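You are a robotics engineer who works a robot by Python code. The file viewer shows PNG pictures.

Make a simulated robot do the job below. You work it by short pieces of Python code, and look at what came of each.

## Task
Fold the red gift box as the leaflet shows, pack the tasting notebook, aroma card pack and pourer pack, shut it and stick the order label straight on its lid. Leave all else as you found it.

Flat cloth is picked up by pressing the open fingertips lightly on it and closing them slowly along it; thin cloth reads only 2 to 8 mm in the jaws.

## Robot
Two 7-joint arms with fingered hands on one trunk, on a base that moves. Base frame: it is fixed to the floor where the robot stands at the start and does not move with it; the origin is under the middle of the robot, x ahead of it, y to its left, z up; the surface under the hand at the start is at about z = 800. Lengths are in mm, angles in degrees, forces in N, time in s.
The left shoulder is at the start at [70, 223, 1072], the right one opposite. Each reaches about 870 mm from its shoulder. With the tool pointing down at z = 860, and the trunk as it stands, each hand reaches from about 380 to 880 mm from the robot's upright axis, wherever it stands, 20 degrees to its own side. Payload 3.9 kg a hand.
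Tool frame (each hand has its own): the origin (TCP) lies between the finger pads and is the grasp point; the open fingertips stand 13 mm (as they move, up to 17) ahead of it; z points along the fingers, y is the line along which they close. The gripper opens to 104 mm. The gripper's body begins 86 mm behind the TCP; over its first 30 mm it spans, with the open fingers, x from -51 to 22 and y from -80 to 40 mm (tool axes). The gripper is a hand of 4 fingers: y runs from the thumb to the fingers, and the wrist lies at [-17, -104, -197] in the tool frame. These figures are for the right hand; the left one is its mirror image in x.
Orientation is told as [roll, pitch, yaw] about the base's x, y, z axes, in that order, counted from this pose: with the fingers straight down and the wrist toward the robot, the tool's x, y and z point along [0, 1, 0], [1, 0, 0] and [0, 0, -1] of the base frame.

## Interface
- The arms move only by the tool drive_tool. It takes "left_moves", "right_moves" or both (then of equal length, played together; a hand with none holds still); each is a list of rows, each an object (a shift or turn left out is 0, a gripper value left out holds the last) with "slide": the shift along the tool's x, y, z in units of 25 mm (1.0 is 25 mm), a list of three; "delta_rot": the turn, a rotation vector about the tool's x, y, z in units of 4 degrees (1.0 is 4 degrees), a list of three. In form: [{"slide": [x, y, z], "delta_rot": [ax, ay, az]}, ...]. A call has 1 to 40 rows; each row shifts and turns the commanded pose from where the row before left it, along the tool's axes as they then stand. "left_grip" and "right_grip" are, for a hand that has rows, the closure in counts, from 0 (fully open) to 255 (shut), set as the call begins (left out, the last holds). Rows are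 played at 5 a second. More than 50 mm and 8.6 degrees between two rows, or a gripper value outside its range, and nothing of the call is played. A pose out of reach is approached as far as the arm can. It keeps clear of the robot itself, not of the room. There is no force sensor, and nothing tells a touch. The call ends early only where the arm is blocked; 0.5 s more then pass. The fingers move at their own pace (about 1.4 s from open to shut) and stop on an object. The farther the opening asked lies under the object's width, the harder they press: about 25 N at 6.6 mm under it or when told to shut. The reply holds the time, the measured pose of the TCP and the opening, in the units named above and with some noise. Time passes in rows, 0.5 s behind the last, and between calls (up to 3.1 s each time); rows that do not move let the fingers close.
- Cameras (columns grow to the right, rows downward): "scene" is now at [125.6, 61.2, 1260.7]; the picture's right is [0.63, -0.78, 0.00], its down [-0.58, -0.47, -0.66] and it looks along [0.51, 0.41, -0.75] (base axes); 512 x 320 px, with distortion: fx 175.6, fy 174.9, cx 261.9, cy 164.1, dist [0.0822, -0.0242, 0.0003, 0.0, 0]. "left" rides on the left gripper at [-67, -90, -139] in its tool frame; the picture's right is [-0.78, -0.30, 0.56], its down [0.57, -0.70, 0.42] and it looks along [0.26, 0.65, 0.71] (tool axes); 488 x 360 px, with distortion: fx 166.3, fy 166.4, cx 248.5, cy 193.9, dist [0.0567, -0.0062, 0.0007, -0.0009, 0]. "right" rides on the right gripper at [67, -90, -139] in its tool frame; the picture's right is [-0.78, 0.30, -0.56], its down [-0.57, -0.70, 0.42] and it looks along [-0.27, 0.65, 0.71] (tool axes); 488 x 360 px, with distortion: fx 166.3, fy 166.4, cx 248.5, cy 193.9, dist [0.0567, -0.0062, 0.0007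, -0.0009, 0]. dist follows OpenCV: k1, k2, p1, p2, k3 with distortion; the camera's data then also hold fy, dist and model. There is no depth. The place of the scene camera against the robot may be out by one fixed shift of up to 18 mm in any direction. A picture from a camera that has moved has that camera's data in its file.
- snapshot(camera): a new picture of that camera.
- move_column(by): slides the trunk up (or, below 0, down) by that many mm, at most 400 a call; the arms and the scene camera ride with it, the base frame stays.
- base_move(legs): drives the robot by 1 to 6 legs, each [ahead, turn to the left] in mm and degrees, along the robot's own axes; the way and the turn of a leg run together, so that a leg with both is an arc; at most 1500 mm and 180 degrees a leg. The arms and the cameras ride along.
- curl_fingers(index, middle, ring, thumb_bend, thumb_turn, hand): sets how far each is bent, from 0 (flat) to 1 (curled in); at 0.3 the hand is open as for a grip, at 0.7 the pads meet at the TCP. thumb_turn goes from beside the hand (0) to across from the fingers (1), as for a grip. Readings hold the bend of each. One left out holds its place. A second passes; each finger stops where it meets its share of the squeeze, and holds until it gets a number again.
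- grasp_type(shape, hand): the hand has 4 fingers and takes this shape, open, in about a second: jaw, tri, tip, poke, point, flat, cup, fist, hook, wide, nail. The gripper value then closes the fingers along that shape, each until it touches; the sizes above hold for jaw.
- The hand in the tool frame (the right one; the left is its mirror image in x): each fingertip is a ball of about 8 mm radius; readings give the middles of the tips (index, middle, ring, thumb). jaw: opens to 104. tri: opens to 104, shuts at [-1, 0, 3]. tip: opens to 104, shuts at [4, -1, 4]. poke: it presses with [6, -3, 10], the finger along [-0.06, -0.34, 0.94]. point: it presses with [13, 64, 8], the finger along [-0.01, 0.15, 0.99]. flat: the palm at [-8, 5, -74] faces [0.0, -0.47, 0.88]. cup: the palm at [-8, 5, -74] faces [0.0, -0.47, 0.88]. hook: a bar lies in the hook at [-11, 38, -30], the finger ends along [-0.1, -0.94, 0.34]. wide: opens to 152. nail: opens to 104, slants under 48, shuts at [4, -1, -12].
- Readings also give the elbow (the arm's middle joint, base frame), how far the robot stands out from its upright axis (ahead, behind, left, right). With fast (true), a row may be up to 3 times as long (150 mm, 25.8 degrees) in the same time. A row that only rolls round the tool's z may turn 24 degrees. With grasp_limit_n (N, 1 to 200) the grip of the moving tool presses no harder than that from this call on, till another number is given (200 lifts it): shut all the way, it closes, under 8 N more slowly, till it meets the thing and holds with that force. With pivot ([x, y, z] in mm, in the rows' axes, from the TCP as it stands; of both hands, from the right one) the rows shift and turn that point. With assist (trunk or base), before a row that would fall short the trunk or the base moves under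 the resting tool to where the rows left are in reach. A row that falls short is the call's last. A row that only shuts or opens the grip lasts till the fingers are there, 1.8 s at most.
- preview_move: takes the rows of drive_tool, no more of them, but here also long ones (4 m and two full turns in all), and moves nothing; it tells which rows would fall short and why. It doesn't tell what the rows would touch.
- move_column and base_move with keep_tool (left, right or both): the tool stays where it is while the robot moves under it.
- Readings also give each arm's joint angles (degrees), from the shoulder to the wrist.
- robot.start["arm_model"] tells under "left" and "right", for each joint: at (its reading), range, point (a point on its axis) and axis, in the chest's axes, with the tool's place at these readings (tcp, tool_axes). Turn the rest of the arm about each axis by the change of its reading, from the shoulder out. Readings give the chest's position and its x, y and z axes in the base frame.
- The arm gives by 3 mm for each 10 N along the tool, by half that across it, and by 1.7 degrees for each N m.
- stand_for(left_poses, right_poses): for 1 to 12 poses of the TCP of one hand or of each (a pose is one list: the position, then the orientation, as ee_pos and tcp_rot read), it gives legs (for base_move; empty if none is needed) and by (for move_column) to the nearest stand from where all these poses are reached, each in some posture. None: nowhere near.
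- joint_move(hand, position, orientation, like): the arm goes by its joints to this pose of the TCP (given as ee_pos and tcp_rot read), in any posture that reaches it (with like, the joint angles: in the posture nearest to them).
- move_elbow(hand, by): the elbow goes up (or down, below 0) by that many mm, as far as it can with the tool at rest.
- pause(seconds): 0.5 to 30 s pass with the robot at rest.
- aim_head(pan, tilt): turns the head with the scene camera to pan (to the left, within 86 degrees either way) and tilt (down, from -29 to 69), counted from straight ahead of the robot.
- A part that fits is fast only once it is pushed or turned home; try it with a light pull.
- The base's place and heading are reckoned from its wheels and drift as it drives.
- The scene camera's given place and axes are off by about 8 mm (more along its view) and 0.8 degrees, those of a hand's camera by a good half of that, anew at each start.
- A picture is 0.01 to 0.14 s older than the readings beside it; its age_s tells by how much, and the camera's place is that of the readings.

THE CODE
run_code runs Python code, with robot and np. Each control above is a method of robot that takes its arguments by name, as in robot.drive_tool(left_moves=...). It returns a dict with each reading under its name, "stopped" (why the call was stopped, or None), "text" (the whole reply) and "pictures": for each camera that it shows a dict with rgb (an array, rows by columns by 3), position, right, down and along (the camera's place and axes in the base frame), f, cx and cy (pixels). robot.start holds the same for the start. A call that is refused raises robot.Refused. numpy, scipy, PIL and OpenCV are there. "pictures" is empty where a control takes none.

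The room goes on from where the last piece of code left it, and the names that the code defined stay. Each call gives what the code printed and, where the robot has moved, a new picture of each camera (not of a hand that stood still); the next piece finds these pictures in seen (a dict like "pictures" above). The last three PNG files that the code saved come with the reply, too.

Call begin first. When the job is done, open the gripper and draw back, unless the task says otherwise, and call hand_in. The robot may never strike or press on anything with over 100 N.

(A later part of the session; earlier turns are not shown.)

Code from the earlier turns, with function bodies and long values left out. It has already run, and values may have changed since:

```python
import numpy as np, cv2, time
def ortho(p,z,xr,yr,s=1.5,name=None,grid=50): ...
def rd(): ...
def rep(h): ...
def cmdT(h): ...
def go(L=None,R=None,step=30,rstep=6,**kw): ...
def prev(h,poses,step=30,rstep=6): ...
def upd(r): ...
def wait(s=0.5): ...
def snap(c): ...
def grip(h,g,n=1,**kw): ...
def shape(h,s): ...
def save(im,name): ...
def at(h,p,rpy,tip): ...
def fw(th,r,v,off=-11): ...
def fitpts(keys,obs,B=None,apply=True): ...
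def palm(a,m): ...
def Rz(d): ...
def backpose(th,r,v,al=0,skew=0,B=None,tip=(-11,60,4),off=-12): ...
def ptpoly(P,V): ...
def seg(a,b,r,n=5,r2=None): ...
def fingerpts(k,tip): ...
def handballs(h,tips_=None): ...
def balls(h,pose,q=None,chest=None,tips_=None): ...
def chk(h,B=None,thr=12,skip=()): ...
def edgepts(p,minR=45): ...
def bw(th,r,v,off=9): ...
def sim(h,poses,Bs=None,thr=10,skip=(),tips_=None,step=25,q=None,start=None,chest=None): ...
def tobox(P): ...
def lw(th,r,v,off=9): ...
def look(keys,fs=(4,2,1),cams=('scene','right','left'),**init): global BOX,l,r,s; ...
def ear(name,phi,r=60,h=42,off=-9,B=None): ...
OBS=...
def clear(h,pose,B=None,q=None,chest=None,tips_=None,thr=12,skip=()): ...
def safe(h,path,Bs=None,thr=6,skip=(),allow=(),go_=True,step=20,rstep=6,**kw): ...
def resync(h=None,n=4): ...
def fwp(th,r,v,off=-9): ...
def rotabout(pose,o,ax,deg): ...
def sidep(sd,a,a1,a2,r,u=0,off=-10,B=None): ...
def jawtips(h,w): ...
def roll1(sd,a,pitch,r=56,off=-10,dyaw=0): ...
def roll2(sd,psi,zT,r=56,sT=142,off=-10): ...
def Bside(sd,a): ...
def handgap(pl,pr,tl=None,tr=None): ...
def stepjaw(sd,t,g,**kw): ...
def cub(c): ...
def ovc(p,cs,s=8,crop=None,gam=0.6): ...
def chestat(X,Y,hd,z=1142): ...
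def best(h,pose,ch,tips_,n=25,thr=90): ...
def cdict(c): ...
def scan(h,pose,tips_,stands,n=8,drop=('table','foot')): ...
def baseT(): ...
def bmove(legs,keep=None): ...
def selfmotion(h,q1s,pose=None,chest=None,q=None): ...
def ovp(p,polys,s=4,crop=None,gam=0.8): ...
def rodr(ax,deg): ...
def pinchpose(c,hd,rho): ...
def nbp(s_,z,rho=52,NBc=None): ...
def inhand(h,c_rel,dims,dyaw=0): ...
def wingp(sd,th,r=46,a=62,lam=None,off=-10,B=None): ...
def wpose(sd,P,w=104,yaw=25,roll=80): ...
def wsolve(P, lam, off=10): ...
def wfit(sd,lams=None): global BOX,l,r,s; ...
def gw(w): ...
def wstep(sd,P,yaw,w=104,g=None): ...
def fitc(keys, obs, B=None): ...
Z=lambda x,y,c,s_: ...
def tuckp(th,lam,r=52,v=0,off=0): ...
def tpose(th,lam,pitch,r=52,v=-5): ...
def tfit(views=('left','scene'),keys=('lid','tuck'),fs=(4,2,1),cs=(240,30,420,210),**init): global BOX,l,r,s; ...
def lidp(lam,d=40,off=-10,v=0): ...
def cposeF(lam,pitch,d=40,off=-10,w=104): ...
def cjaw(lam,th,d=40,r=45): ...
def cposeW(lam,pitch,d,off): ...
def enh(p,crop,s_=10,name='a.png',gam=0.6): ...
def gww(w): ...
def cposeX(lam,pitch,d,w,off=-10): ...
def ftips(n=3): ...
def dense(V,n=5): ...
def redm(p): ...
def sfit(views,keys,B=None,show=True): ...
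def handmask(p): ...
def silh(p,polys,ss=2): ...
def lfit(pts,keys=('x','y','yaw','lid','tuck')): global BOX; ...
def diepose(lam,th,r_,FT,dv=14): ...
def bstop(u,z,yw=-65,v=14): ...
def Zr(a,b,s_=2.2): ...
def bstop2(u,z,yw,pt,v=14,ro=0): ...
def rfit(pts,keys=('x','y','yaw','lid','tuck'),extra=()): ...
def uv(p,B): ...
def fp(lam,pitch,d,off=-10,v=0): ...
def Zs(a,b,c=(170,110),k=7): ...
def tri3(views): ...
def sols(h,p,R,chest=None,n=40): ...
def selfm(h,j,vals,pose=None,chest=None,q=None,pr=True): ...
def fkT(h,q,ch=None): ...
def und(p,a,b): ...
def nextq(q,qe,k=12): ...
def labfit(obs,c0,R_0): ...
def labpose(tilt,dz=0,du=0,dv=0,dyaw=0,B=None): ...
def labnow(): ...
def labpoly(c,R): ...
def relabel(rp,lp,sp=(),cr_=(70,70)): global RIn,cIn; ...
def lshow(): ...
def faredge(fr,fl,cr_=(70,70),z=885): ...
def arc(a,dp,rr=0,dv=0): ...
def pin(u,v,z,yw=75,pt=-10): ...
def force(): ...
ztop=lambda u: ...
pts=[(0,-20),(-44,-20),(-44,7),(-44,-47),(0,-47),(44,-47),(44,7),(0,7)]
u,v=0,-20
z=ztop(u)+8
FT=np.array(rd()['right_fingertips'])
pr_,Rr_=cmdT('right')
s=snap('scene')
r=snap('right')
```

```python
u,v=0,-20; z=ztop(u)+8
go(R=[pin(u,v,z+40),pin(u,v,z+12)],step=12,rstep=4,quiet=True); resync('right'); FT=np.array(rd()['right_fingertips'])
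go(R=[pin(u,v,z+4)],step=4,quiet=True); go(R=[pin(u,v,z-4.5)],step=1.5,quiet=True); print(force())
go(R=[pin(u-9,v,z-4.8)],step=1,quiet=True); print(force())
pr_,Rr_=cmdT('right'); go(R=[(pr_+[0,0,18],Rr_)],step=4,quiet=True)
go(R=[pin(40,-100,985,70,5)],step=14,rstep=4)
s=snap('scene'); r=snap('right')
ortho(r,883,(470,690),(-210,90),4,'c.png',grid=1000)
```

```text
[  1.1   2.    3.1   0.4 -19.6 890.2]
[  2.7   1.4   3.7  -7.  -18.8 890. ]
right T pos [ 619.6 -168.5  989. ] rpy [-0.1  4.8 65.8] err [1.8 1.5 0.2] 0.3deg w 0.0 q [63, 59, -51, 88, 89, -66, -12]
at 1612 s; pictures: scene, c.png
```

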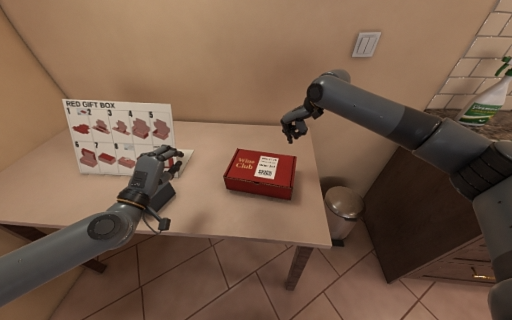

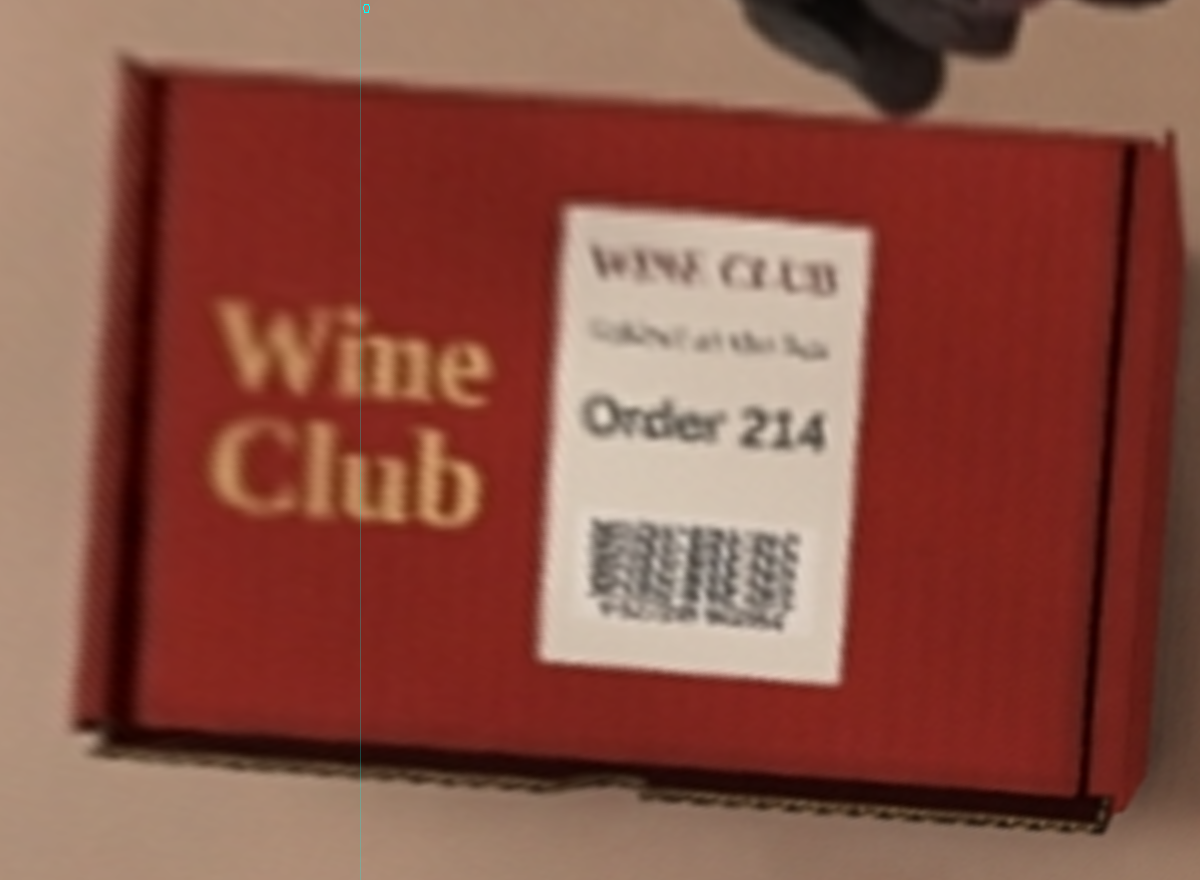

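```python
pR=[([560,-260,1040],[0,-5,45])]
sim('right',pR,thr=30); print(prev('right',pR)); go(R=pR,step=18,rstep=5)
shape('right','jaw'); grip('right',0,grasp_limit_n=200); shape('left','jaw'); grip('left',0,grasp_limit_n=200)
s=snap('scene'); r=snap('right'); l=snap('left')
enh(r,(20,20,300,260),3.6,'a.png',0.8)
bmove([[-170,0]]); upd(robot.aim_head(pan=-2,tilt=38)); wait(5)
s=snap('scene'); r=snap('right'); l=snap('left')
enh(s,(110,100,350,230),4.5,'b.png',0.8)
save(ovp(s,[OBS['dispTop'],OBS['leaflet']],s=4.5,crop=(110,100,350,230)),'c.png')
rep('left'); rep('right')
```

```text
0 [46, 91, -41, 119, 85, -49, 17] ikerr 0 elb [226, -596, 1215] {}
every row is in reach
right fingertips at the last pose, as now bent (base frame): [[610.0, -59.0, 1037.0], [622.0, -74.0, 1085.0], [638.0, -86.0, 1093.0], [606.0, -66.0, 1079.0]]
right T pos [ 559.6 -258.8 1040.4] rpy [ 0.  -5.1 45.2] err [-0.4  1.2  0.4] 0.2deg w 0.0 q [47, 92, -43, 120, 86, -48, 16]
base None [-241.8 -214.6   16.2 1180.4] False [ 16.  78. -38. 131. 123.  38. -57.]
left T pos [ 277.5  122.4 1017.2] rpy [  0.7 -65.9  -5.9] err [ 0.9 -0.3 -0.5] 0.0deg w 95.3 q [16, 78, -38, 131, 123, 38, -57]
right T pos [ 397.3 -305.9 1039.9] rpy [ 0.  -5.  45.5] err [ 2.1 -0.1 -0.2] 0.1deg w 95.5 q [47, 91, -43, 120, 86, -48, 16]
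at 1628 s; pictures: scene, right, left, a.png, b.png, c.png
```

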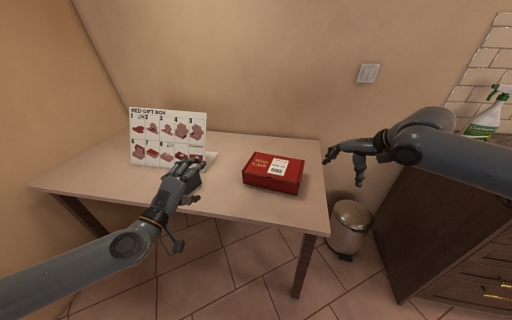

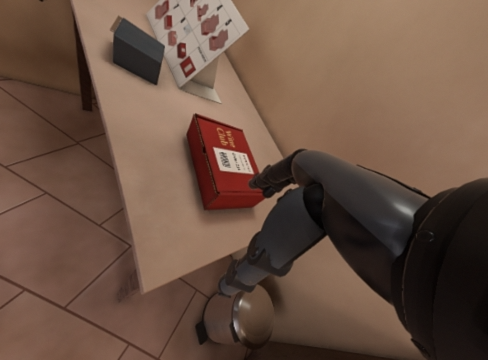

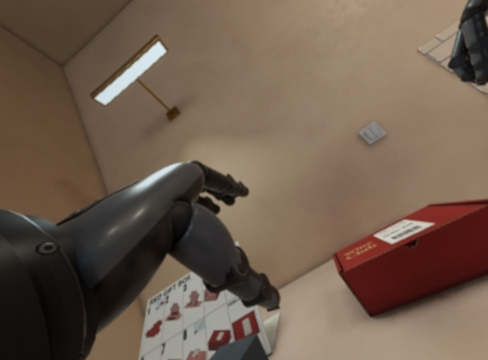

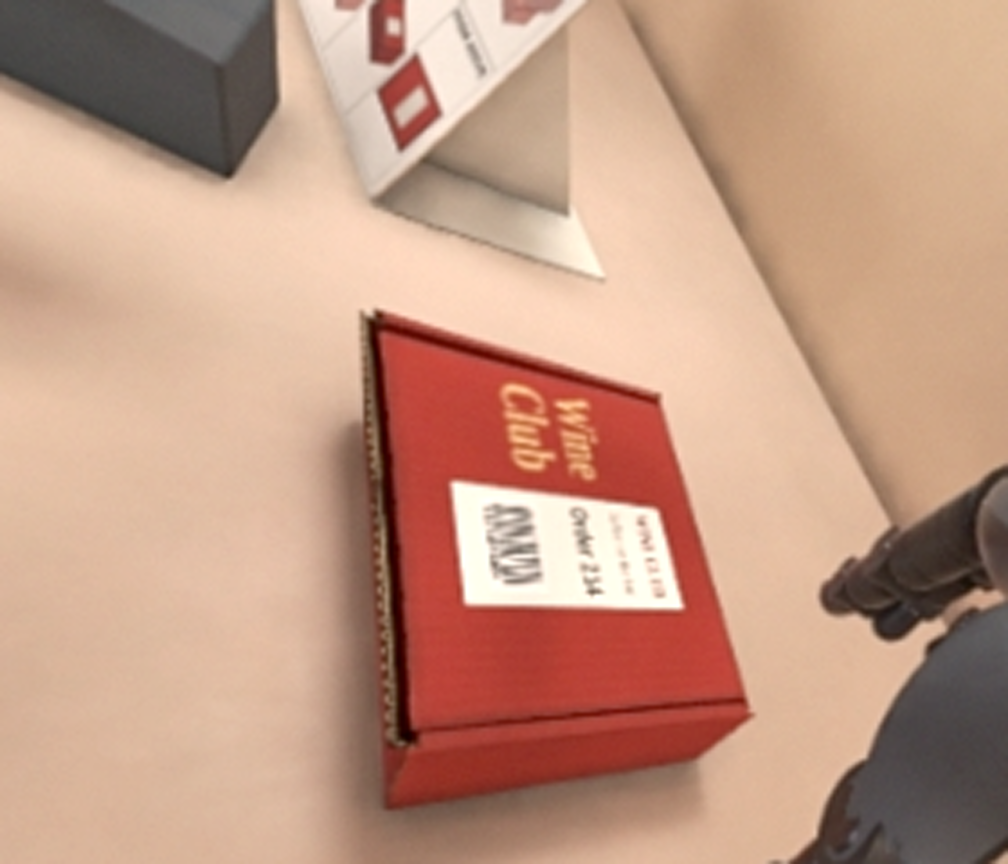

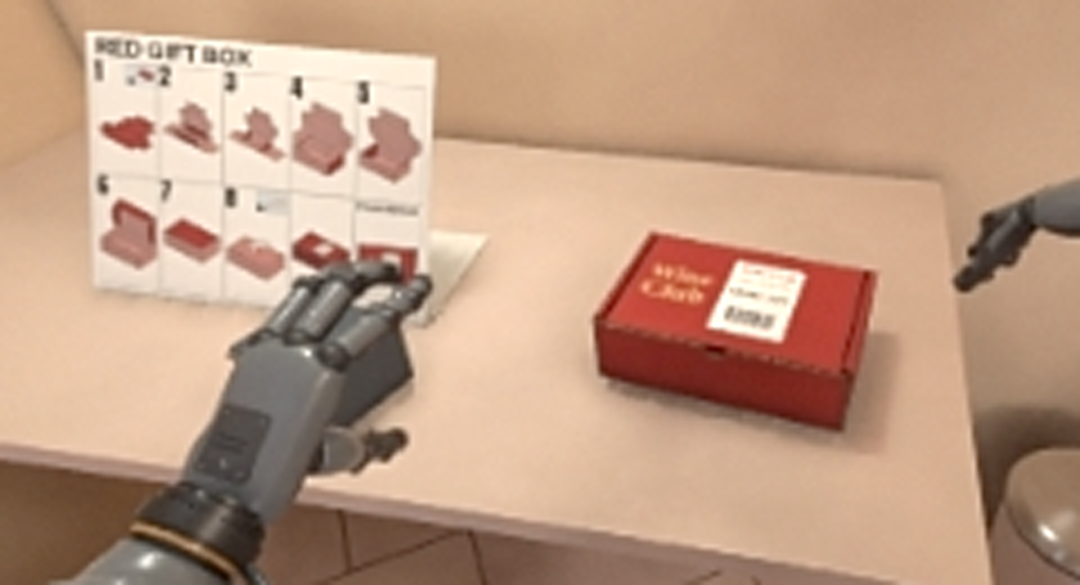

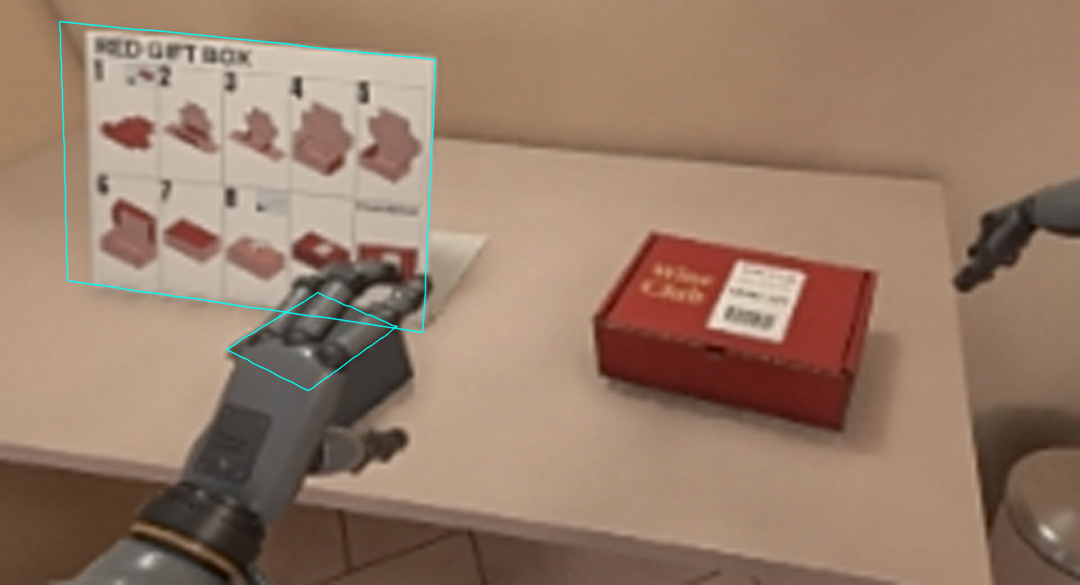

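Request:
hand_in()

```text
Handed in.
```

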